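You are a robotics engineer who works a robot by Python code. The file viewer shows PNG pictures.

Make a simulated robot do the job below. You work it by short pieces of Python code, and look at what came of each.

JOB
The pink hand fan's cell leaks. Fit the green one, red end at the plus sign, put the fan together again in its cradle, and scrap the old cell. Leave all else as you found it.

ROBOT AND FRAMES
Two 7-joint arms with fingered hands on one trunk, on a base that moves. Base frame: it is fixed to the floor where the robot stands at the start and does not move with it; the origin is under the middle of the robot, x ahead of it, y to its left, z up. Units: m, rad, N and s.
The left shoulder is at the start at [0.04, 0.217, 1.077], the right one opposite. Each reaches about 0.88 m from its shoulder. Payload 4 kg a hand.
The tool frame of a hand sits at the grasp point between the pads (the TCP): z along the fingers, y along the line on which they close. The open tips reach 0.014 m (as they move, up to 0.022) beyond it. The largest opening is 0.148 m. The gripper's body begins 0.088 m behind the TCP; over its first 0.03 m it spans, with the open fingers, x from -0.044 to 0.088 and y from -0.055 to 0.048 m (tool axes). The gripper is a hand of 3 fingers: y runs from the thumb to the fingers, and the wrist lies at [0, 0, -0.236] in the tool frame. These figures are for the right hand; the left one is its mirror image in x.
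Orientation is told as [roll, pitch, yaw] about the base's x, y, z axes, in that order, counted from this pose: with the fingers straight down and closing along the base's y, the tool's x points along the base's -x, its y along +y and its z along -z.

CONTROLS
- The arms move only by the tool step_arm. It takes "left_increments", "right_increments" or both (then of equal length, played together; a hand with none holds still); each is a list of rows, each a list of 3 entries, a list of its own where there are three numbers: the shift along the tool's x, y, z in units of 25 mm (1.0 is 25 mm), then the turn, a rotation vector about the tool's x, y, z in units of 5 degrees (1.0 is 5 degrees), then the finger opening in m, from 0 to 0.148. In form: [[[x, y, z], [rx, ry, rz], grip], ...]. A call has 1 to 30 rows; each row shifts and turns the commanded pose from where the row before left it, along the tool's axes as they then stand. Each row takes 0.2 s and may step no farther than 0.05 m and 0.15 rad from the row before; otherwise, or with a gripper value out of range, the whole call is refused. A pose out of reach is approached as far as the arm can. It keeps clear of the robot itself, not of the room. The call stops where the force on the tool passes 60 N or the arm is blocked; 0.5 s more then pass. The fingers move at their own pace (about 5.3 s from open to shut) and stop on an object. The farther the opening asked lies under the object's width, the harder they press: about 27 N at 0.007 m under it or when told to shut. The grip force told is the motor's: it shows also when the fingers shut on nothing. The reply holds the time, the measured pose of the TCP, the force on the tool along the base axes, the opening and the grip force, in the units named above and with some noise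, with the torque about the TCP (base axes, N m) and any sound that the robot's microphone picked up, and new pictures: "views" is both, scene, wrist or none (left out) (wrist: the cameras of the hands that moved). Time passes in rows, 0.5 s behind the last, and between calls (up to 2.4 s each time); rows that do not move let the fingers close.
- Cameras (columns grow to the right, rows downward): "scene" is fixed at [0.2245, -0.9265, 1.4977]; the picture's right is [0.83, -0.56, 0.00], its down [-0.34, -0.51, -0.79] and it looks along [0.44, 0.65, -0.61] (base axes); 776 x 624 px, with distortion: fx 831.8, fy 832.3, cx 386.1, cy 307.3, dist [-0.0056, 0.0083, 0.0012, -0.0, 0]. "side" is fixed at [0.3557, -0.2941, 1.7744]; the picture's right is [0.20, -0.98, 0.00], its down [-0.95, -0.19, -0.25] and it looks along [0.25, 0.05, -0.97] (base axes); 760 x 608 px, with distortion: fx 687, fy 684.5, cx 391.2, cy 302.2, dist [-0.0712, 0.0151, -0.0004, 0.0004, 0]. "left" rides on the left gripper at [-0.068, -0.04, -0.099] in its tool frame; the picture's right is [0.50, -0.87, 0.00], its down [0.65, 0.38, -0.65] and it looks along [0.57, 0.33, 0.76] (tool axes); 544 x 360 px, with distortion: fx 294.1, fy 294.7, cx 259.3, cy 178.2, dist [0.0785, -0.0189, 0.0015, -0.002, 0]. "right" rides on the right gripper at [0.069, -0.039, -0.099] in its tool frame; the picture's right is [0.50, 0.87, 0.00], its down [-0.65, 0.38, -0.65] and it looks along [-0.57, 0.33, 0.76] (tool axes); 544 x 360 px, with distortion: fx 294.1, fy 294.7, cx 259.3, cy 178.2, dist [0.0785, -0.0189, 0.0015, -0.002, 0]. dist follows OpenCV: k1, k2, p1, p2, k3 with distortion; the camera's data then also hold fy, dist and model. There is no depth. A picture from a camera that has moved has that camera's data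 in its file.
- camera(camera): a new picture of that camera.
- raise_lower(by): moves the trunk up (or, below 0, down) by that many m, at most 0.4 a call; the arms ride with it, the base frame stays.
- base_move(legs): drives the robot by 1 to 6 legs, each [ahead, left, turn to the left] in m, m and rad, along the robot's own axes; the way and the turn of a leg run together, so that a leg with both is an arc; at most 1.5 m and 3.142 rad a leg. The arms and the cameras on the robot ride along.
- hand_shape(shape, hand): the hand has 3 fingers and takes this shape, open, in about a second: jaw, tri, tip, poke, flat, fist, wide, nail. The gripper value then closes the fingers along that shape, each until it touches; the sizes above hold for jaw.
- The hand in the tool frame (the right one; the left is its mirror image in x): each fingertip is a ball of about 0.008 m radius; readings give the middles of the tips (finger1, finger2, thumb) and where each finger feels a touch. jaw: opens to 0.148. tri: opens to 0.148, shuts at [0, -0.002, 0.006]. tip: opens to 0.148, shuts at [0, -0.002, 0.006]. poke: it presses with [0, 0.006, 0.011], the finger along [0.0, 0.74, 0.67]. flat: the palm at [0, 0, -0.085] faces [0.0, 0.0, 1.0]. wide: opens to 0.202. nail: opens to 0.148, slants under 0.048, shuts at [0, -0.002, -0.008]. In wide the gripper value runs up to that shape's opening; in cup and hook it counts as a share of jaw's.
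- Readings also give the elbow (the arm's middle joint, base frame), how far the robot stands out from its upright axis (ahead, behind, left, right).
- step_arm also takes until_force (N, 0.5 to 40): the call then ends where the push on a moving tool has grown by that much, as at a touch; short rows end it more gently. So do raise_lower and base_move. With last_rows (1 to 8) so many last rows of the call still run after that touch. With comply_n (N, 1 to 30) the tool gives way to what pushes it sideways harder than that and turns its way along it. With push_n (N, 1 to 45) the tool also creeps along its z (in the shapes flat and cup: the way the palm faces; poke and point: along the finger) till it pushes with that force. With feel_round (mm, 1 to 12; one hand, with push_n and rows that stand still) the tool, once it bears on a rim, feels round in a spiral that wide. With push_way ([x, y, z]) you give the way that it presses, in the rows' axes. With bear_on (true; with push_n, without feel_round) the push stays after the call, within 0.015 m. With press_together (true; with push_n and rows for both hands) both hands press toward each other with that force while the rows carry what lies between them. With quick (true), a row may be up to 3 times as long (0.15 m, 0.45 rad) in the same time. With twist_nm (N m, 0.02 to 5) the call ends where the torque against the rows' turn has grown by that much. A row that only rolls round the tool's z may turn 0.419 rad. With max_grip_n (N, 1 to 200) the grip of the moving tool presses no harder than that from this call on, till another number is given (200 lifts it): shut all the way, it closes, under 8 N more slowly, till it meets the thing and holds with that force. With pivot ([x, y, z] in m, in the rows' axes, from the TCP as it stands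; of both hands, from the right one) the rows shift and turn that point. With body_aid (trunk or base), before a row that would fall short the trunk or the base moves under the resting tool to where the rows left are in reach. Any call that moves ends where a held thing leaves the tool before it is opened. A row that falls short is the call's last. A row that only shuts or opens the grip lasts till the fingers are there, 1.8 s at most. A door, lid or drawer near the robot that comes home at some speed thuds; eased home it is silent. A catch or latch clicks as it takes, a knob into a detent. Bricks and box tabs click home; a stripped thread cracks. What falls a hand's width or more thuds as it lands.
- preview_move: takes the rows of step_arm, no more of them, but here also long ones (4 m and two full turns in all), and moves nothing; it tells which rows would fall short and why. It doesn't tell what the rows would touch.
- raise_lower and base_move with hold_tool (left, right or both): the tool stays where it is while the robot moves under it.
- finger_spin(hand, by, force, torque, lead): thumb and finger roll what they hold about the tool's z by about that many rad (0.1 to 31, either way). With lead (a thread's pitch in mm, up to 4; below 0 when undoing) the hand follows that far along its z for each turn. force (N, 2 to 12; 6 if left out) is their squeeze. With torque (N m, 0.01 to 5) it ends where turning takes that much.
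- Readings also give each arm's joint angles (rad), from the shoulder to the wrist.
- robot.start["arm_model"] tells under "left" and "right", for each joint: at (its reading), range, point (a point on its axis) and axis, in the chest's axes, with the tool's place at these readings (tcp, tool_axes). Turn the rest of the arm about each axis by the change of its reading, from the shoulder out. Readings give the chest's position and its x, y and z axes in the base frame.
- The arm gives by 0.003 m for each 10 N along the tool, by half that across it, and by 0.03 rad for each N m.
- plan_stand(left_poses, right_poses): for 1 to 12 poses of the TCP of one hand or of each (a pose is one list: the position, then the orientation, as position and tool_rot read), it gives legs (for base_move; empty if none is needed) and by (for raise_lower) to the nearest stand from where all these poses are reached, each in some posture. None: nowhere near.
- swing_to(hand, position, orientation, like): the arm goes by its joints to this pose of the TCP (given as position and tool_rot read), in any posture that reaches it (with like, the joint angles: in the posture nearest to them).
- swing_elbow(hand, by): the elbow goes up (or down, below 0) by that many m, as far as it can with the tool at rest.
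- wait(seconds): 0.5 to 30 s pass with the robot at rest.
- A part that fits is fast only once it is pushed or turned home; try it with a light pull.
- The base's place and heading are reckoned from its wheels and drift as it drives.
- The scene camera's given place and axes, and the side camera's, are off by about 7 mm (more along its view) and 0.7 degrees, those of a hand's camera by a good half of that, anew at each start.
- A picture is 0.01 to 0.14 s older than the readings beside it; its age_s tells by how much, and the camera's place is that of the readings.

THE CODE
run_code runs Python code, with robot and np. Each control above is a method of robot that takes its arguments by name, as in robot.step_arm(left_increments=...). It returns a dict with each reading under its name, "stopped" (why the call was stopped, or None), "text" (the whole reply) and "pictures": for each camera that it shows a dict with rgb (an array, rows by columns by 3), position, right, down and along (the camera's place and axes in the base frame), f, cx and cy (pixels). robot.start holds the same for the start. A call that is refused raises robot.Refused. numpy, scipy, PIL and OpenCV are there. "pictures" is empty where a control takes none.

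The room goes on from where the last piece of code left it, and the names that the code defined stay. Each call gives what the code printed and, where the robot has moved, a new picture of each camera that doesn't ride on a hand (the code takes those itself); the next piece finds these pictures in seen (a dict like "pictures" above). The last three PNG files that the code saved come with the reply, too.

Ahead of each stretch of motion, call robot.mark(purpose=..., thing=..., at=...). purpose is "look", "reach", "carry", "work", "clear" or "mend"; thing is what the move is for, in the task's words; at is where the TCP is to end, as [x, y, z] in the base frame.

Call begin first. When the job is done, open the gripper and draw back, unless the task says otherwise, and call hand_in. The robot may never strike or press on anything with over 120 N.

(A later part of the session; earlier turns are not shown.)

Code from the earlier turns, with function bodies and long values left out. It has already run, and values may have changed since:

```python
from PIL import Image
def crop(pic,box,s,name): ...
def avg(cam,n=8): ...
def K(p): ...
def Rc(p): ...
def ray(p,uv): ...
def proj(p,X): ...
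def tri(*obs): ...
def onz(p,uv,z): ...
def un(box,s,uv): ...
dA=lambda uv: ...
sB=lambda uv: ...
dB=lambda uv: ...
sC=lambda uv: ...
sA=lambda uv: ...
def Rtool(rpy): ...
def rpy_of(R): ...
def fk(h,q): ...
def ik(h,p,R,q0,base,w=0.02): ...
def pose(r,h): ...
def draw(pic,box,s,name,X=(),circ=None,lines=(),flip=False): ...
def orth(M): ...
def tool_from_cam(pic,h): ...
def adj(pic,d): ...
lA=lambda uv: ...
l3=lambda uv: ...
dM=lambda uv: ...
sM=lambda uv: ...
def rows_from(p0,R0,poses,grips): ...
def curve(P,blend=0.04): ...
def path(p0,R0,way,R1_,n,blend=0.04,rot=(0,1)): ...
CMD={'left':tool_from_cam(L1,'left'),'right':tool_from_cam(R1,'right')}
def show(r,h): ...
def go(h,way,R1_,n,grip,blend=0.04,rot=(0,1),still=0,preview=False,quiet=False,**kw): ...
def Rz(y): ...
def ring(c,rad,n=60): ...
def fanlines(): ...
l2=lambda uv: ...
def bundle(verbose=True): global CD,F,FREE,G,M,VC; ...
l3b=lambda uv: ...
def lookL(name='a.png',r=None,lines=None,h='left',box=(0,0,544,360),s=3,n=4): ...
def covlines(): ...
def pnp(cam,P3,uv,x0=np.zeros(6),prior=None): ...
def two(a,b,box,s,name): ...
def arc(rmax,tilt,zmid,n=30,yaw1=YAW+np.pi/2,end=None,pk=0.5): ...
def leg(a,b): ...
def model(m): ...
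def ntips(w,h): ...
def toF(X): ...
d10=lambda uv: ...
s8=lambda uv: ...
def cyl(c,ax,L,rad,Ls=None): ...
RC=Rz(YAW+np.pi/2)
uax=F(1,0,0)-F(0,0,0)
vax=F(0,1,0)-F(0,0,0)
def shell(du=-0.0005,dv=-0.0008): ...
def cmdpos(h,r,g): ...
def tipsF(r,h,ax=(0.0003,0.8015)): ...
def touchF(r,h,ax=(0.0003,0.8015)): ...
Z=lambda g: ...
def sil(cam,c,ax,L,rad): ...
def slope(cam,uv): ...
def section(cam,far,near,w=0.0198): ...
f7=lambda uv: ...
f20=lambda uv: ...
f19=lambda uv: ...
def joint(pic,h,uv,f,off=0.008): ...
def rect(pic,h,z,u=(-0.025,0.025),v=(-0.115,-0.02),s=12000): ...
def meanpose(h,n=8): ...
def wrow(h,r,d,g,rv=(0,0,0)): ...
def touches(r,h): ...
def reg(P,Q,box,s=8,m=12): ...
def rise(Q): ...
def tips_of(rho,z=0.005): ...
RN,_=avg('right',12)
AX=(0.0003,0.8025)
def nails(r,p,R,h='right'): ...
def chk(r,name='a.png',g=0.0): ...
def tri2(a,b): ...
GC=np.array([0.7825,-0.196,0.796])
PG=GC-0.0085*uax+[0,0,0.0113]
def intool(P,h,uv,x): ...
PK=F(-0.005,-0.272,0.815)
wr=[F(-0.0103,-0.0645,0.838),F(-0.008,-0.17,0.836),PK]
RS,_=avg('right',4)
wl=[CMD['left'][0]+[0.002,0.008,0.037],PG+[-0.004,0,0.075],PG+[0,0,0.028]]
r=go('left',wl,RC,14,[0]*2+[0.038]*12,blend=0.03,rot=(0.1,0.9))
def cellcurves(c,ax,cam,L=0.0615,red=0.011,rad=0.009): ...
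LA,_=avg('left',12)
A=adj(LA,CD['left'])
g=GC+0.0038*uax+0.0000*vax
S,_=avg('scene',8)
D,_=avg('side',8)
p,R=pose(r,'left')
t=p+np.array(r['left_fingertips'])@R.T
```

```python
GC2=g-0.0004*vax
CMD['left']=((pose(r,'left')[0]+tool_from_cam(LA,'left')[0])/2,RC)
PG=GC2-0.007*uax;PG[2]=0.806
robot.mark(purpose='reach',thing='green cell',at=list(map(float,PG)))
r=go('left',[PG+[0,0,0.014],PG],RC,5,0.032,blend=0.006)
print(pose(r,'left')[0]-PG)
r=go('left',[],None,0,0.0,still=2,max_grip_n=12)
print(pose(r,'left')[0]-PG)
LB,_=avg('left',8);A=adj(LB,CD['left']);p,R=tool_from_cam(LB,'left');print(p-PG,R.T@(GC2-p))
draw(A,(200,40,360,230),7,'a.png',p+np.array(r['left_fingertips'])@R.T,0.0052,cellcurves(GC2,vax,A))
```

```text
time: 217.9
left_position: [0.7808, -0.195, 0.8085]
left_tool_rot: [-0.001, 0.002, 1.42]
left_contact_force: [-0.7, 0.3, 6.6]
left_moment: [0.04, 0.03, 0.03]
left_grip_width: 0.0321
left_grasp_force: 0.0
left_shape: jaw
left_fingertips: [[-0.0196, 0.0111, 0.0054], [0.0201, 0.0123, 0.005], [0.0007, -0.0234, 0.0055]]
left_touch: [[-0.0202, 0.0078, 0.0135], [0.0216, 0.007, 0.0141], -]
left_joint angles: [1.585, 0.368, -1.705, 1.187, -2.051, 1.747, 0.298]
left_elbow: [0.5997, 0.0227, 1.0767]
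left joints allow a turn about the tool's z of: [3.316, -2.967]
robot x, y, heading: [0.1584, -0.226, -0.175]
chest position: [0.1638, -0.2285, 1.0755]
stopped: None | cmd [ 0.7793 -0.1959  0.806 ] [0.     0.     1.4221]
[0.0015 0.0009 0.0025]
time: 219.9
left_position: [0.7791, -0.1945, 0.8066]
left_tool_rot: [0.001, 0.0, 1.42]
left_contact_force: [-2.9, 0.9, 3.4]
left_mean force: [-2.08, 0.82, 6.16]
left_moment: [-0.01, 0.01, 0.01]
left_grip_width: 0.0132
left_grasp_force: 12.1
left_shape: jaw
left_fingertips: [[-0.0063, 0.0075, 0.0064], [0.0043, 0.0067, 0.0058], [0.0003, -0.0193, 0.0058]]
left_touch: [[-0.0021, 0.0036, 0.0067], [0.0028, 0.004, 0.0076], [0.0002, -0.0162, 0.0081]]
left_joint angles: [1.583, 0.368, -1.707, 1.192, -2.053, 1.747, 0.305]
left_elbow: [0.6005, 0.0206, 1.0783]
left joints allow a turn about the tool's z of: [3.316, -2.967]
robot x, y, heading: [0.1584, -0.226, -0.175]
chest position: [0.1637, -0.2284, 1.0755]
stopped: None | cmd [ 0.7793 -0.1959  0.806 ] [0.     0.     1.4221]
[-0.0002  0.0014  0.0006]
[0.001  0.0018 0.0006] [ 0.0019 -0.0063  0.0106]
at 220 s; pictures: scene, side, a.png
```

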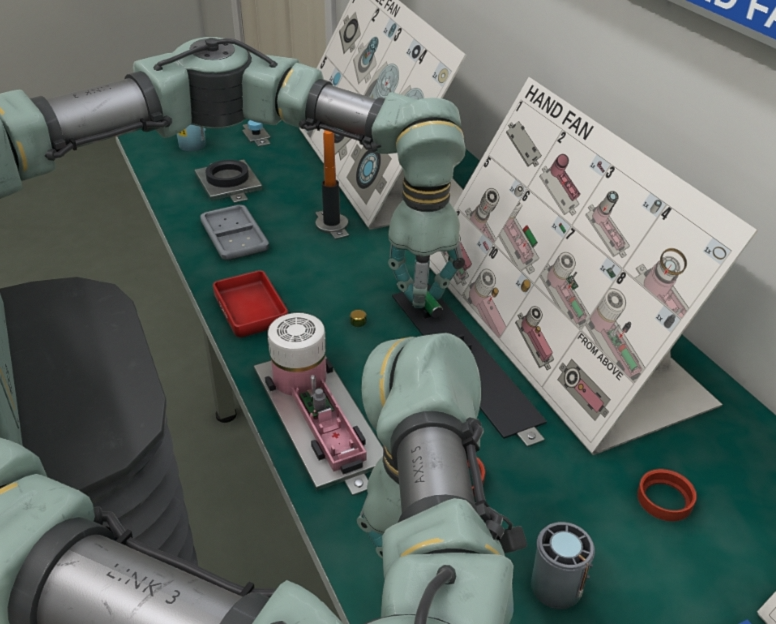

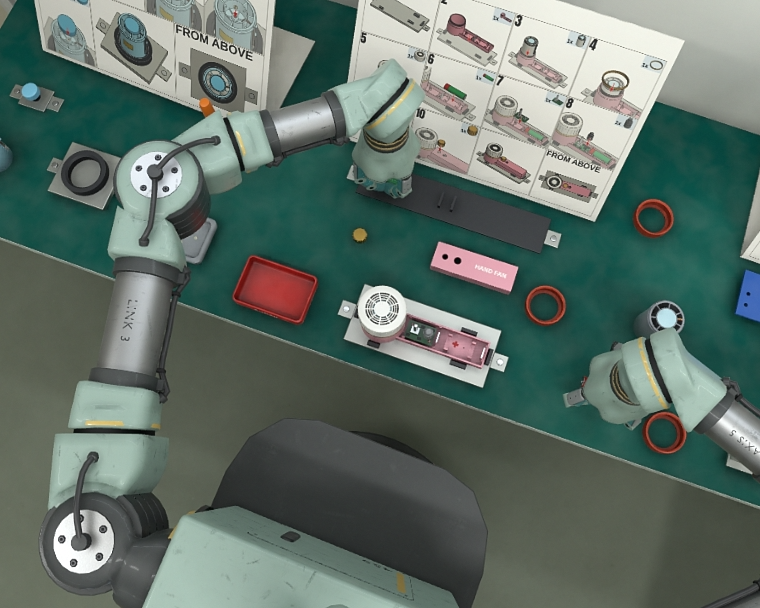

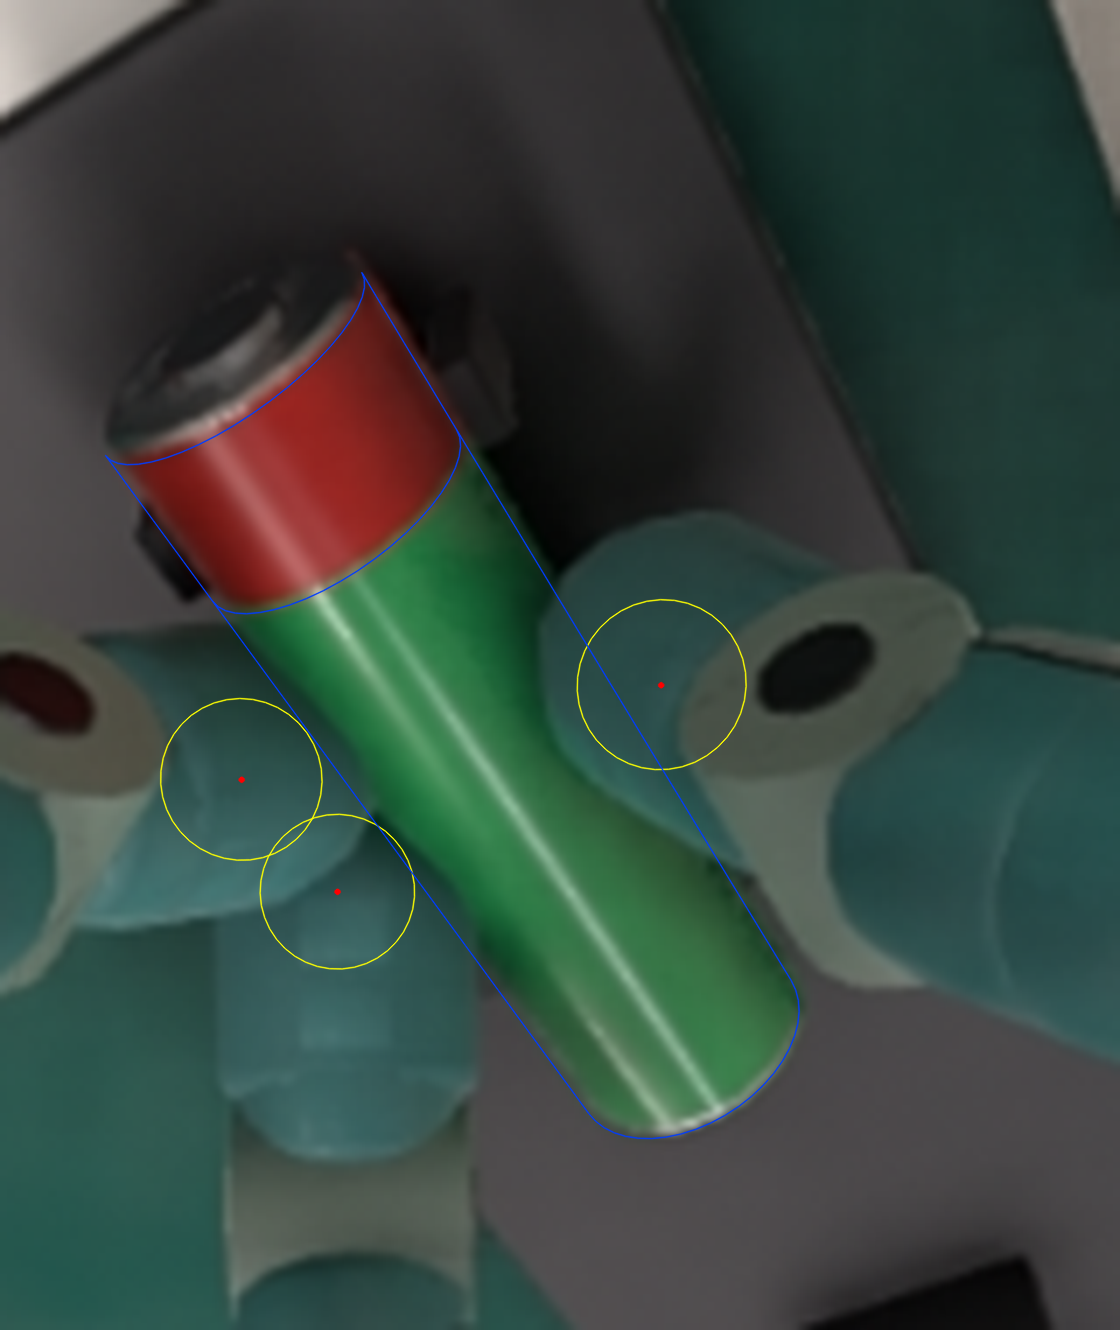

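```python
CMD['left']=(PG+[0.0005,0.001,-0.0005],RC)
HV=F(-0.0065,-0.0676,0.830)
robot.mark(purpose='carry',thing='green cell',at=list(map(float,F(-0.0065,-0.0676,0.816))))
r=go('left',[PG+[0,0.001,0.04],F(0.075,-0.048,0.852),HV+[0,0,0.014],HV],RC,17,0,blend=0.022);print(r['right_grip_width'],r['right_grasp_force'])
LC,_=avg('left',12);A=adj(LC,CD['left']);p,R=tool_from_cam(LC,'left');print(toF(p),toF(pose(r,'left')[0]))
CT=np.array([0.0012,-0.0065,0.0106])
draw(A,(170,10,390,260),6,'a.png',p+np.array(r['left_fingertips'])@R.T,0.0052,cellcurves(p+R@CT,-R[:,0],A)+shell(0,0)[:1])
RS,_=avg('right',8);crop(RS,(60,220,260,360),7,'b.png')
S,_=avg('scene',8);crop(S,(270,360,410,490),9,'c.png')
```

```text
time: 223.7
left_position: [0.5449, -0.3455, 0.8303]
left_tool_rot: [0.0, -0.004, 1.422]
left_contact_force: [-0.2, -1.4, -0.9]
left_moment: [0.0, 0.0, 0.02]
left_grip_width: 0.0131
left_grasp_force: 11.5
left_shape: jaw
left_fingertips: [[-0.0056, 0.0062, 0.006], [0.0057, 0.0056, 0.0062], [0.0003, -0.0193, 0.0058]]
left_touch: [-, -, [0.0001, -0.0158, 0.008]]
left_joint angles: [1.574, 0.122, -1.599, 1.84, -2.176, 1.874, 1.145]
left_elbow: [0.5986, -0.0702, 1.0777]
left joints allow a turn about the tool's z of: [4.189, -2.269]
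robot x, y, heading: [0.1585, -0.226, -0.175]
chest position: [0.1638, -0.2299, 1.0748]
stopped: None | cmd [ 0.5443 -0.3444  0.83  ] [0.     0.     1.4221]
0.0113 14.0
[-0.0065 -0.0676  0.8297] [-0.0058 -0.0686  0.8303]
at 224 s; pictures: scene, side, a.png, b.png, c.png
```

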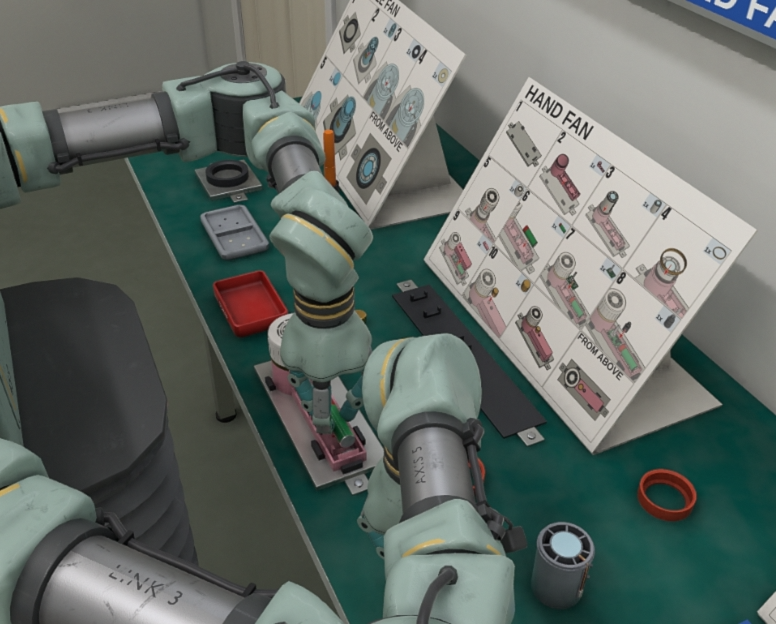

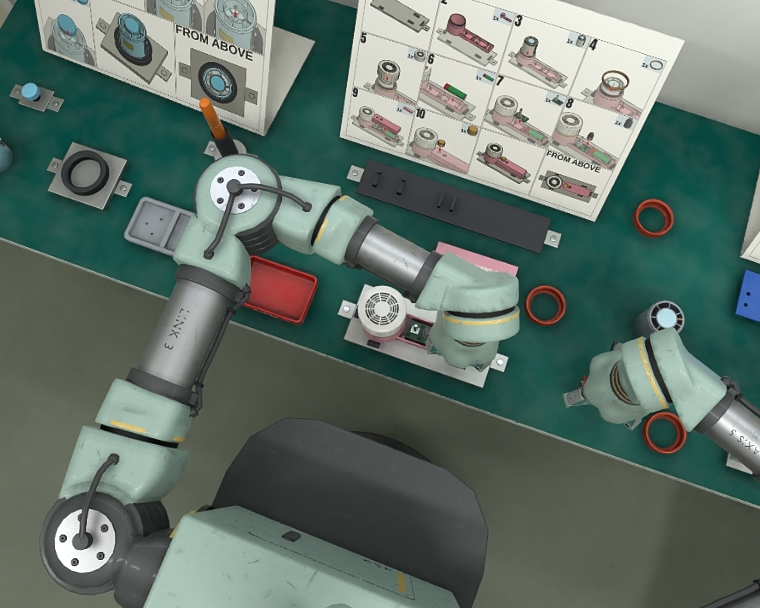

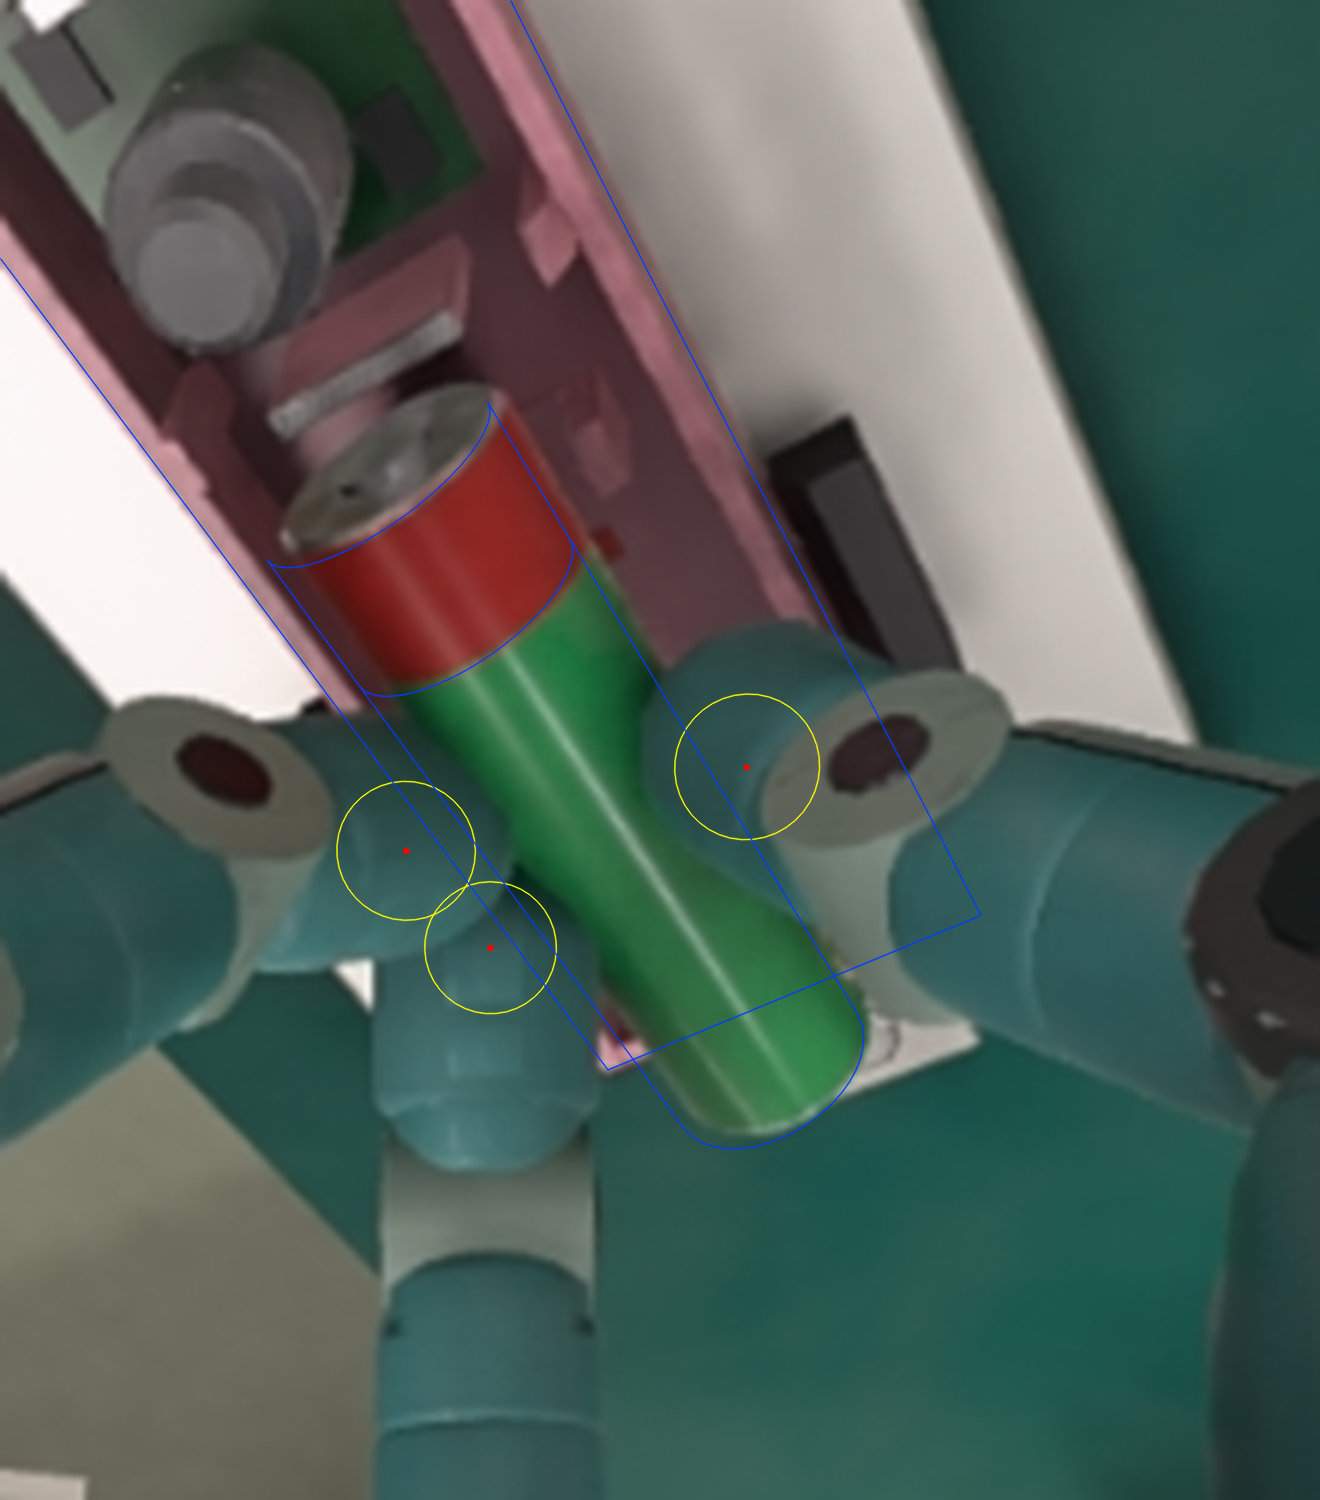

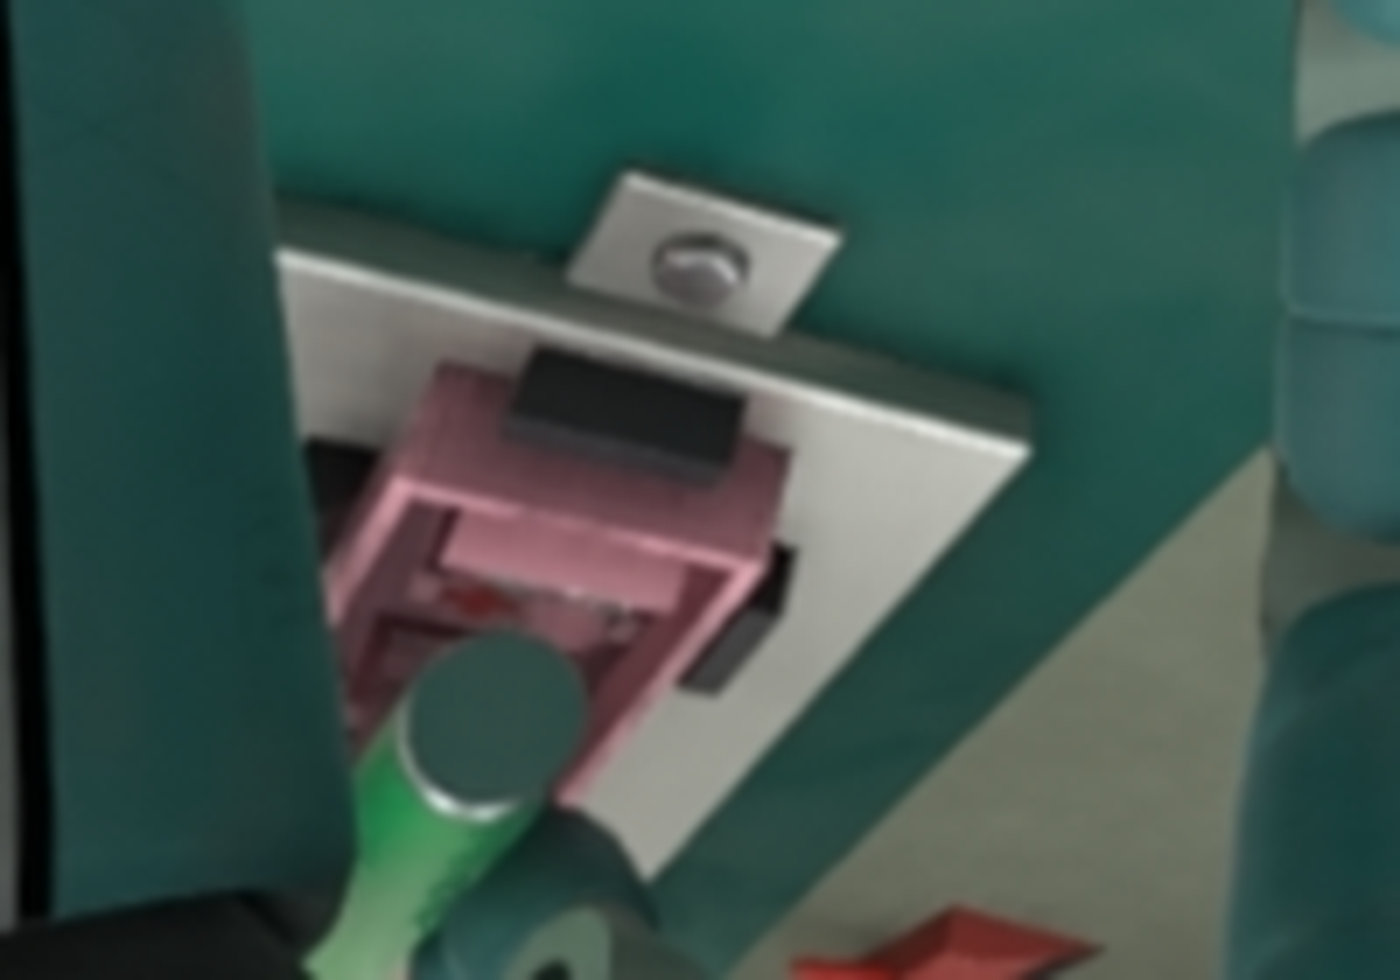

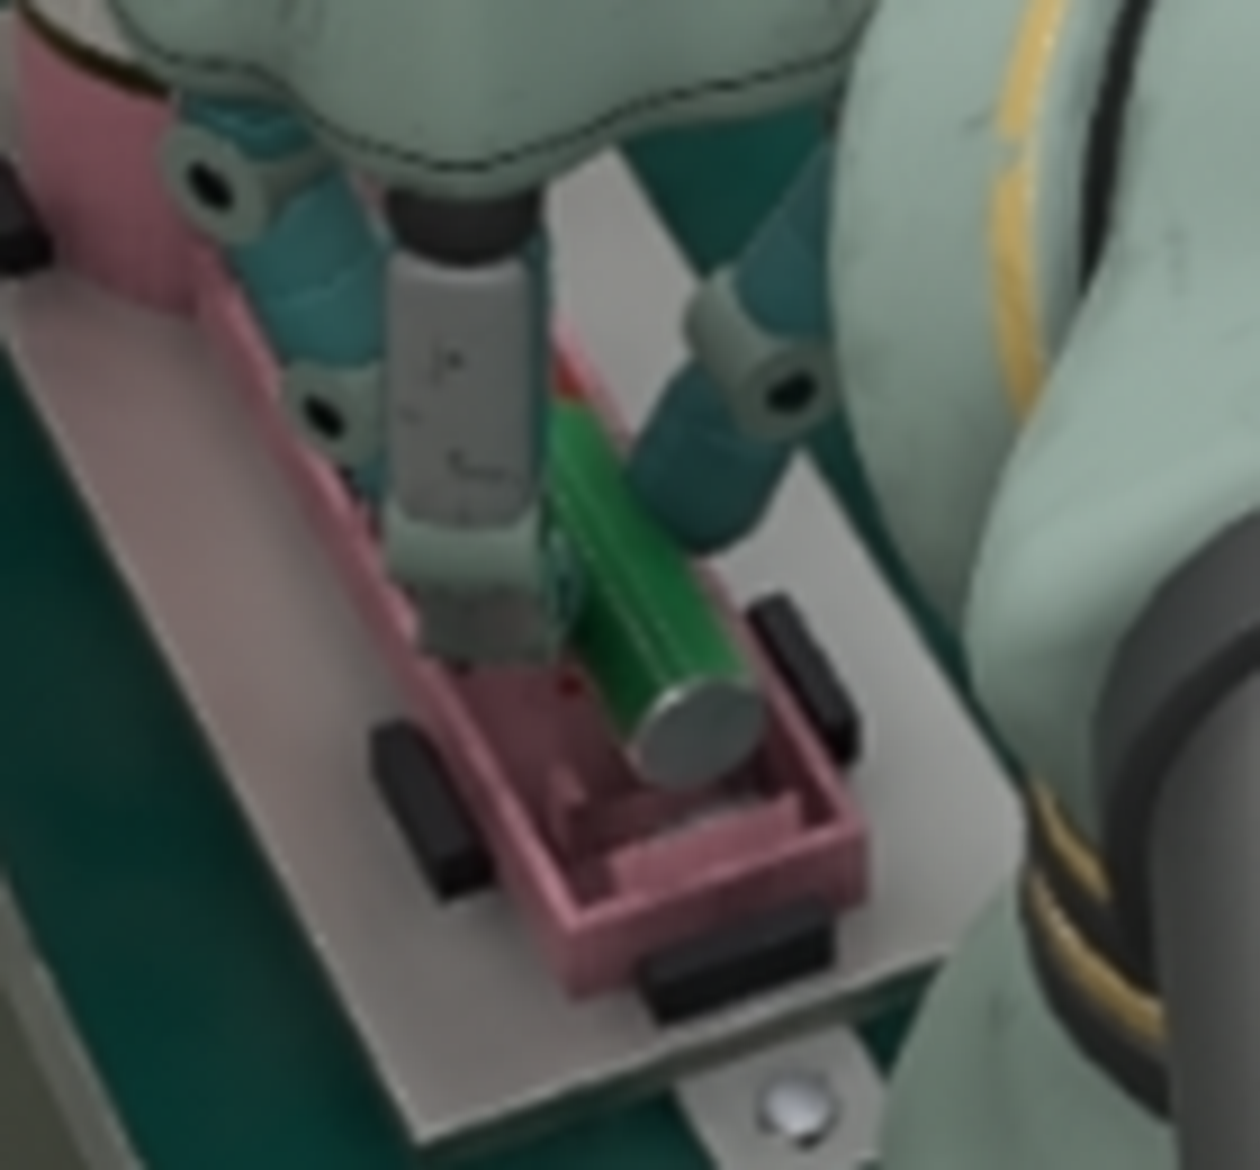

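```python
bx=(170,10,390,260)
for nm,uv,z in [('plate in L',(287,440),0.806),('plate in R',(463,333),0.806),('plate out L',(270,418),0.806),('plate out R',(450,311),0.806),('far post',(603,460),0.801),('corner',(606,1070),0.801),('wall far in',(640,385),0.801),('wall far out',(668,368),0.801),('near in',(300,632),0.801),('near out',(280,645),0.801),('button',(205,272),0.8245)]:
    print(nm,np.round(1000*toF(onz(A,un(bx,6,uv),z))[:2],1))
CT=np.array([0.0006,-0.0071,0.0109])
c=p+R@CT;print('cell',toF(c),'ends',toF(c)[1]+0.03075,toF(c)[1]-0.03075)
nub=[np.array([c-R[:,0]*l+0.0035*(R[:,1]*np.cos(t)+R[:,2]*np.sin(t)) for t in np.linspace(0,6.283,30)]) for l in(0.0325,)]
draw(A,(200,50,330,210),9,'a.png',(),None,cellcurves(c,-R[:,0],A)+nub)
Sa=adj(S,CD['scene']);draw(Sa,(300,400,390,480),14,'b.png',(),None,cellcurves(c,-R[:,0],Sa)+shell(0,0)[:1])
Ra=adj(RS,CD['right']);draw(Ra,(90,260,190,360),12,'c.png',(),None,cellcurves(c,-R[:,0],Ra)+shell(0,0)[:1])
An=adj(RN,CD['right'])
for nm,uv,z in [('plate in L',(645,318),0.806),('plate in R',(880,470),0.806),('corner far',(517,68),0.801),('corner near',(1090,448),0.801)]:print(nm,np.round(1000*toF(onz(An,un((170,0,350,200),7,uv),z))[:2],1))
```

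```text
plate in L [ -8.1 -36.8]
plate in R [  7.2 -36.7]
plate out L [ -8.2 -34.9]
plate out R [  7.2 -34.9]
far post [ 10.4 -51.6]
corner [ -20.  -107.7]
wall far in [ 15.6 -47.9]
wall far out [ 17.9 -47.8]
near in [-18.4 -52. ]
near out [-20.5 -52.2]
button [  0.  -20.9]
cell [ 0.0006 -0.0681  0.8187] ends -0.03739769926756513 -0.09889769926756513
plate in L [   8.1 -101.6]
plate in R [  -8.  -101.4]
corner far [  19.6 -107.6]
corner near [ -19.7 -107.4]
at 224 s; pictures: a.png, b.png, c.png
```

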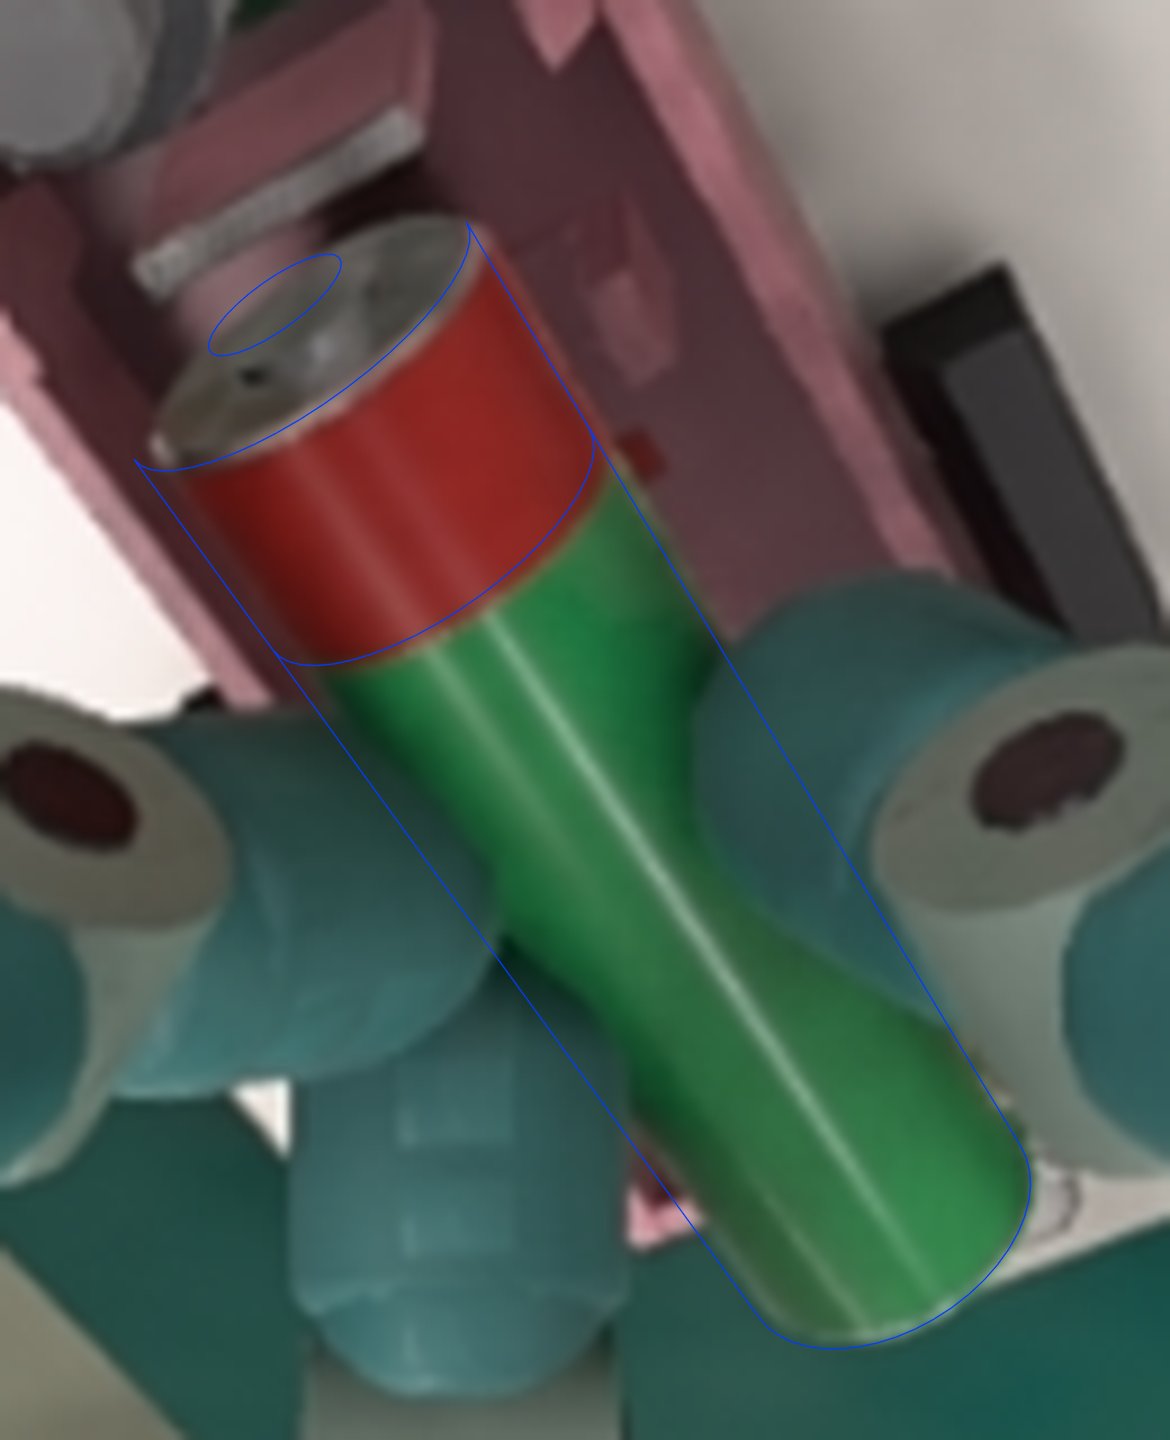

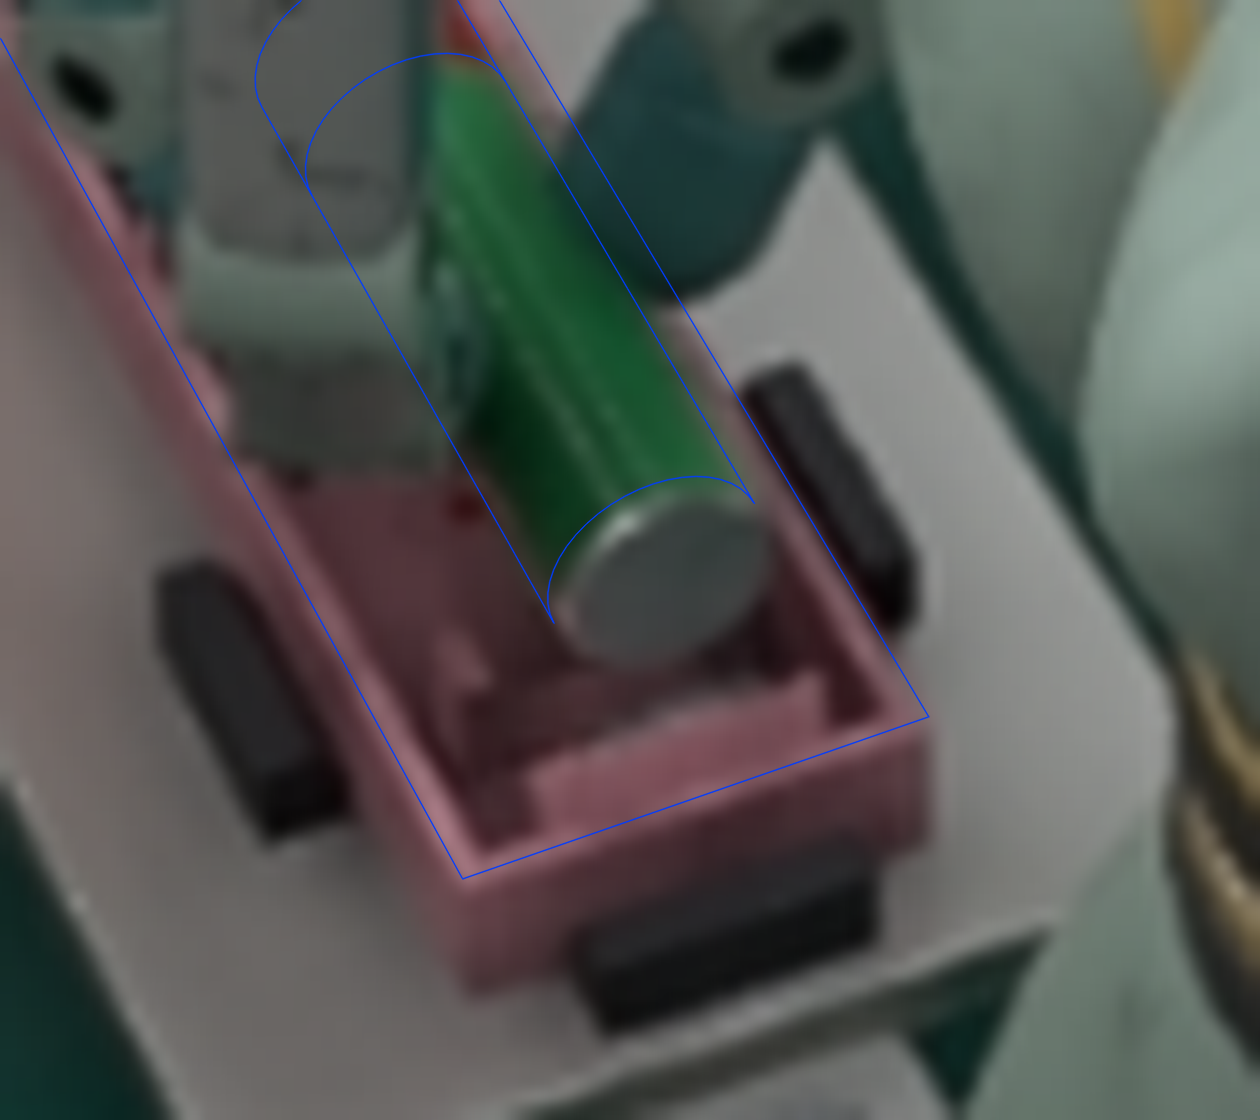

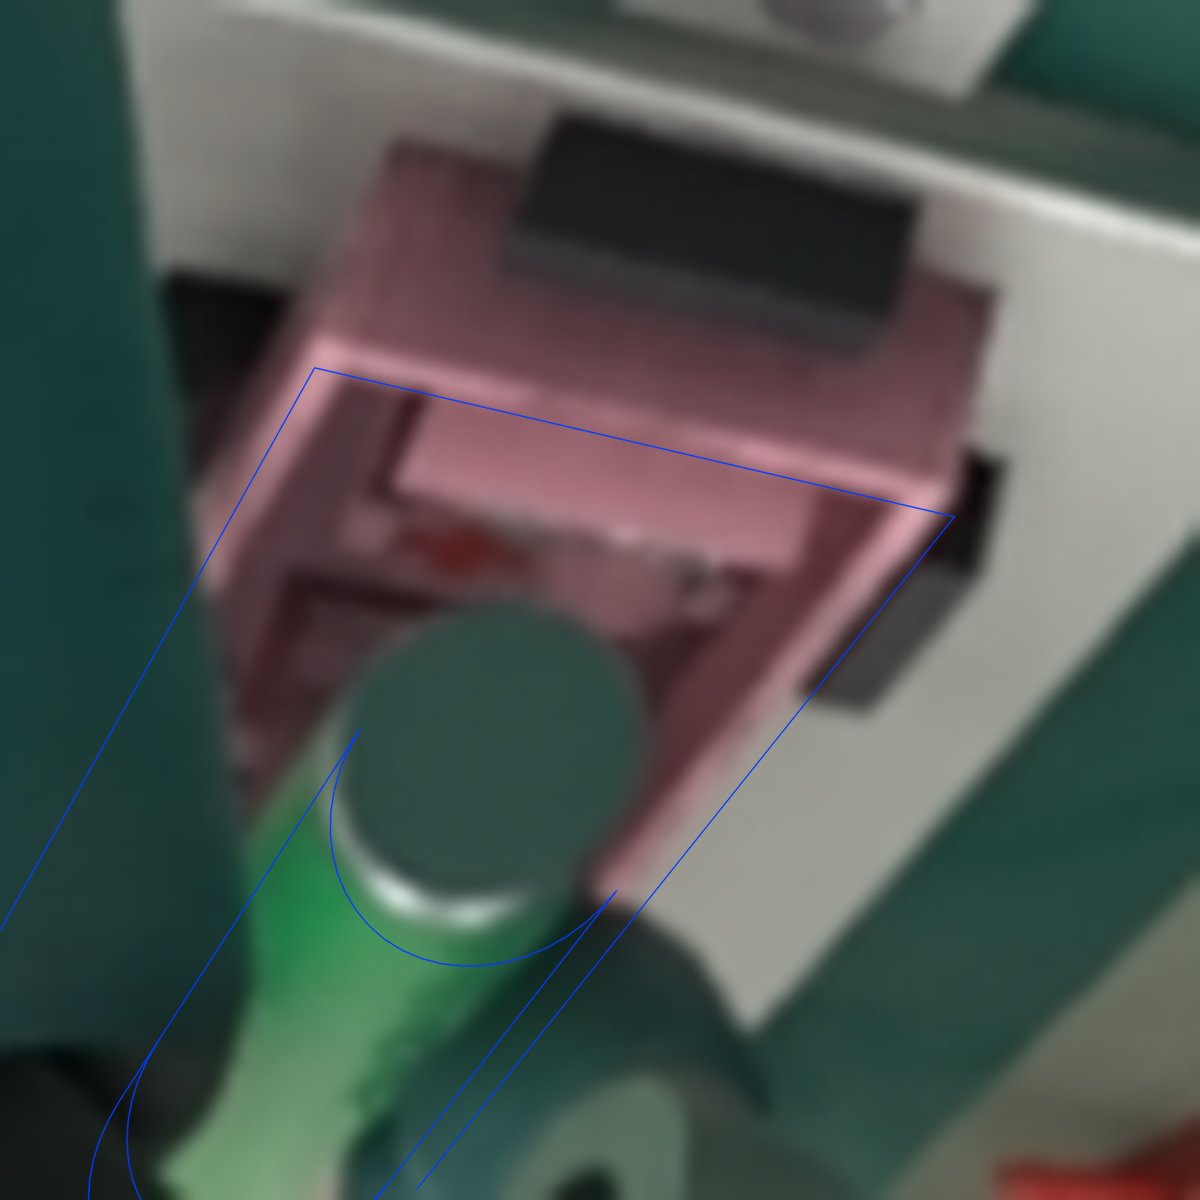

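```python
t1=HV-0.0012*uax-0.0008*vax
r=go('left',[t1-[0,0,0.003],t1-[0,0,0.0175]],RC,6,0,blend=0.002,until_force=4);print(r['right_grip_width'],r['right_grasp_force'])
def chkL(r,name='a.png',extra=[]):
    P,_=avg('left',8);p,R=tool_from_cam(P,'left');print('cam',toF(p),'read',toF(pose(r,'left')[0]))
    A=adj(P,CD['left']);draw(A,(170,10,390,260),5.5,name,(),None,cellcurves(F(-0.0005,-0.0695,0.801),vax,A)+shell(0,0)[:1]+extra)
    RS,_=avg('right',8);S,_=avg('scene',8)
    Image.fromarray(np.hstack([np.array(Image.fromarray(RS['rgb']).crop((90,260,190,360)).resize((900,900),Image.LANCZOS))[::-1,::-1],np.array(Image.fromarray(S['rgb']).crop((290,385,390,485)).resize((900,900),Image.LANCZOS))])).save('b.png')
    return P
LD=chkL(r);tipsF(r,'left',AX);touchF(r,'left',AX)
```

```text
time: 225.4
left_position: [0.5434, -0.3449, 0.8183]
left_tool_rot: [0.002, -0.004, 1.422]
left_contact_force: [0.7, 2.1, -1.4]
left_moment: [-0.04, 0.03, 0.03]
left_grip_width: 0.0132
left_grasp_force: 11.6
left_shape: jaw
left_fingertips: [[-0.0056, 0.0062, 0.006], [0.005, 0.0062, 0.0046], [0.0003, -0.0193, 0.0058]]
left_touch: [-, -, [-0.0006, -0.0149, 0.0071]]
left_joint angles: [1.553, 0.119, -1.614, 1.84, -2.192, 1.859, 1.157]
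left_elbow: [0.5986, -0.0693, 1.0694]
left joints allow a turn about the tool's z of: [4.189, -2.269]
robot x, y, heading: [0.1585, -0.2259, -0.175]
chest position: [0.1639, -0.2296, 1.0748]
stopped in row 6 (left hand): the force on the tool changed by as much as was asked; the commanded pose now lies on the row's line, as far along as the tool got
stopped: stopped in row 6 (left hand): the force on the tool changed by as much as was asked; the commanded pose now lies on the row's line, as far along as the tool got | cmd [ 0.5434 -0.3449  0.8183] [ 0.002 -0.004  1.422]
0.0113 13.7
cam [-0.0073 -0.0685  0.8195] read [-0.0074 -0.0682  0.8183]
tip u,v,dz mm [-13.9 -62.6   9.8] angle 35 dist 17.0
tip u,v,dz mm [-13.9 -73.2  11.2] angle 39 dist 17.8
tip u,v,dz mm [ 11.6 -68.5  10. ] angle 41 dist 15.3
  touch [  7.2 -67.6   8.7]
at 225 s; pictures: scene, side, a.png, b.png
```

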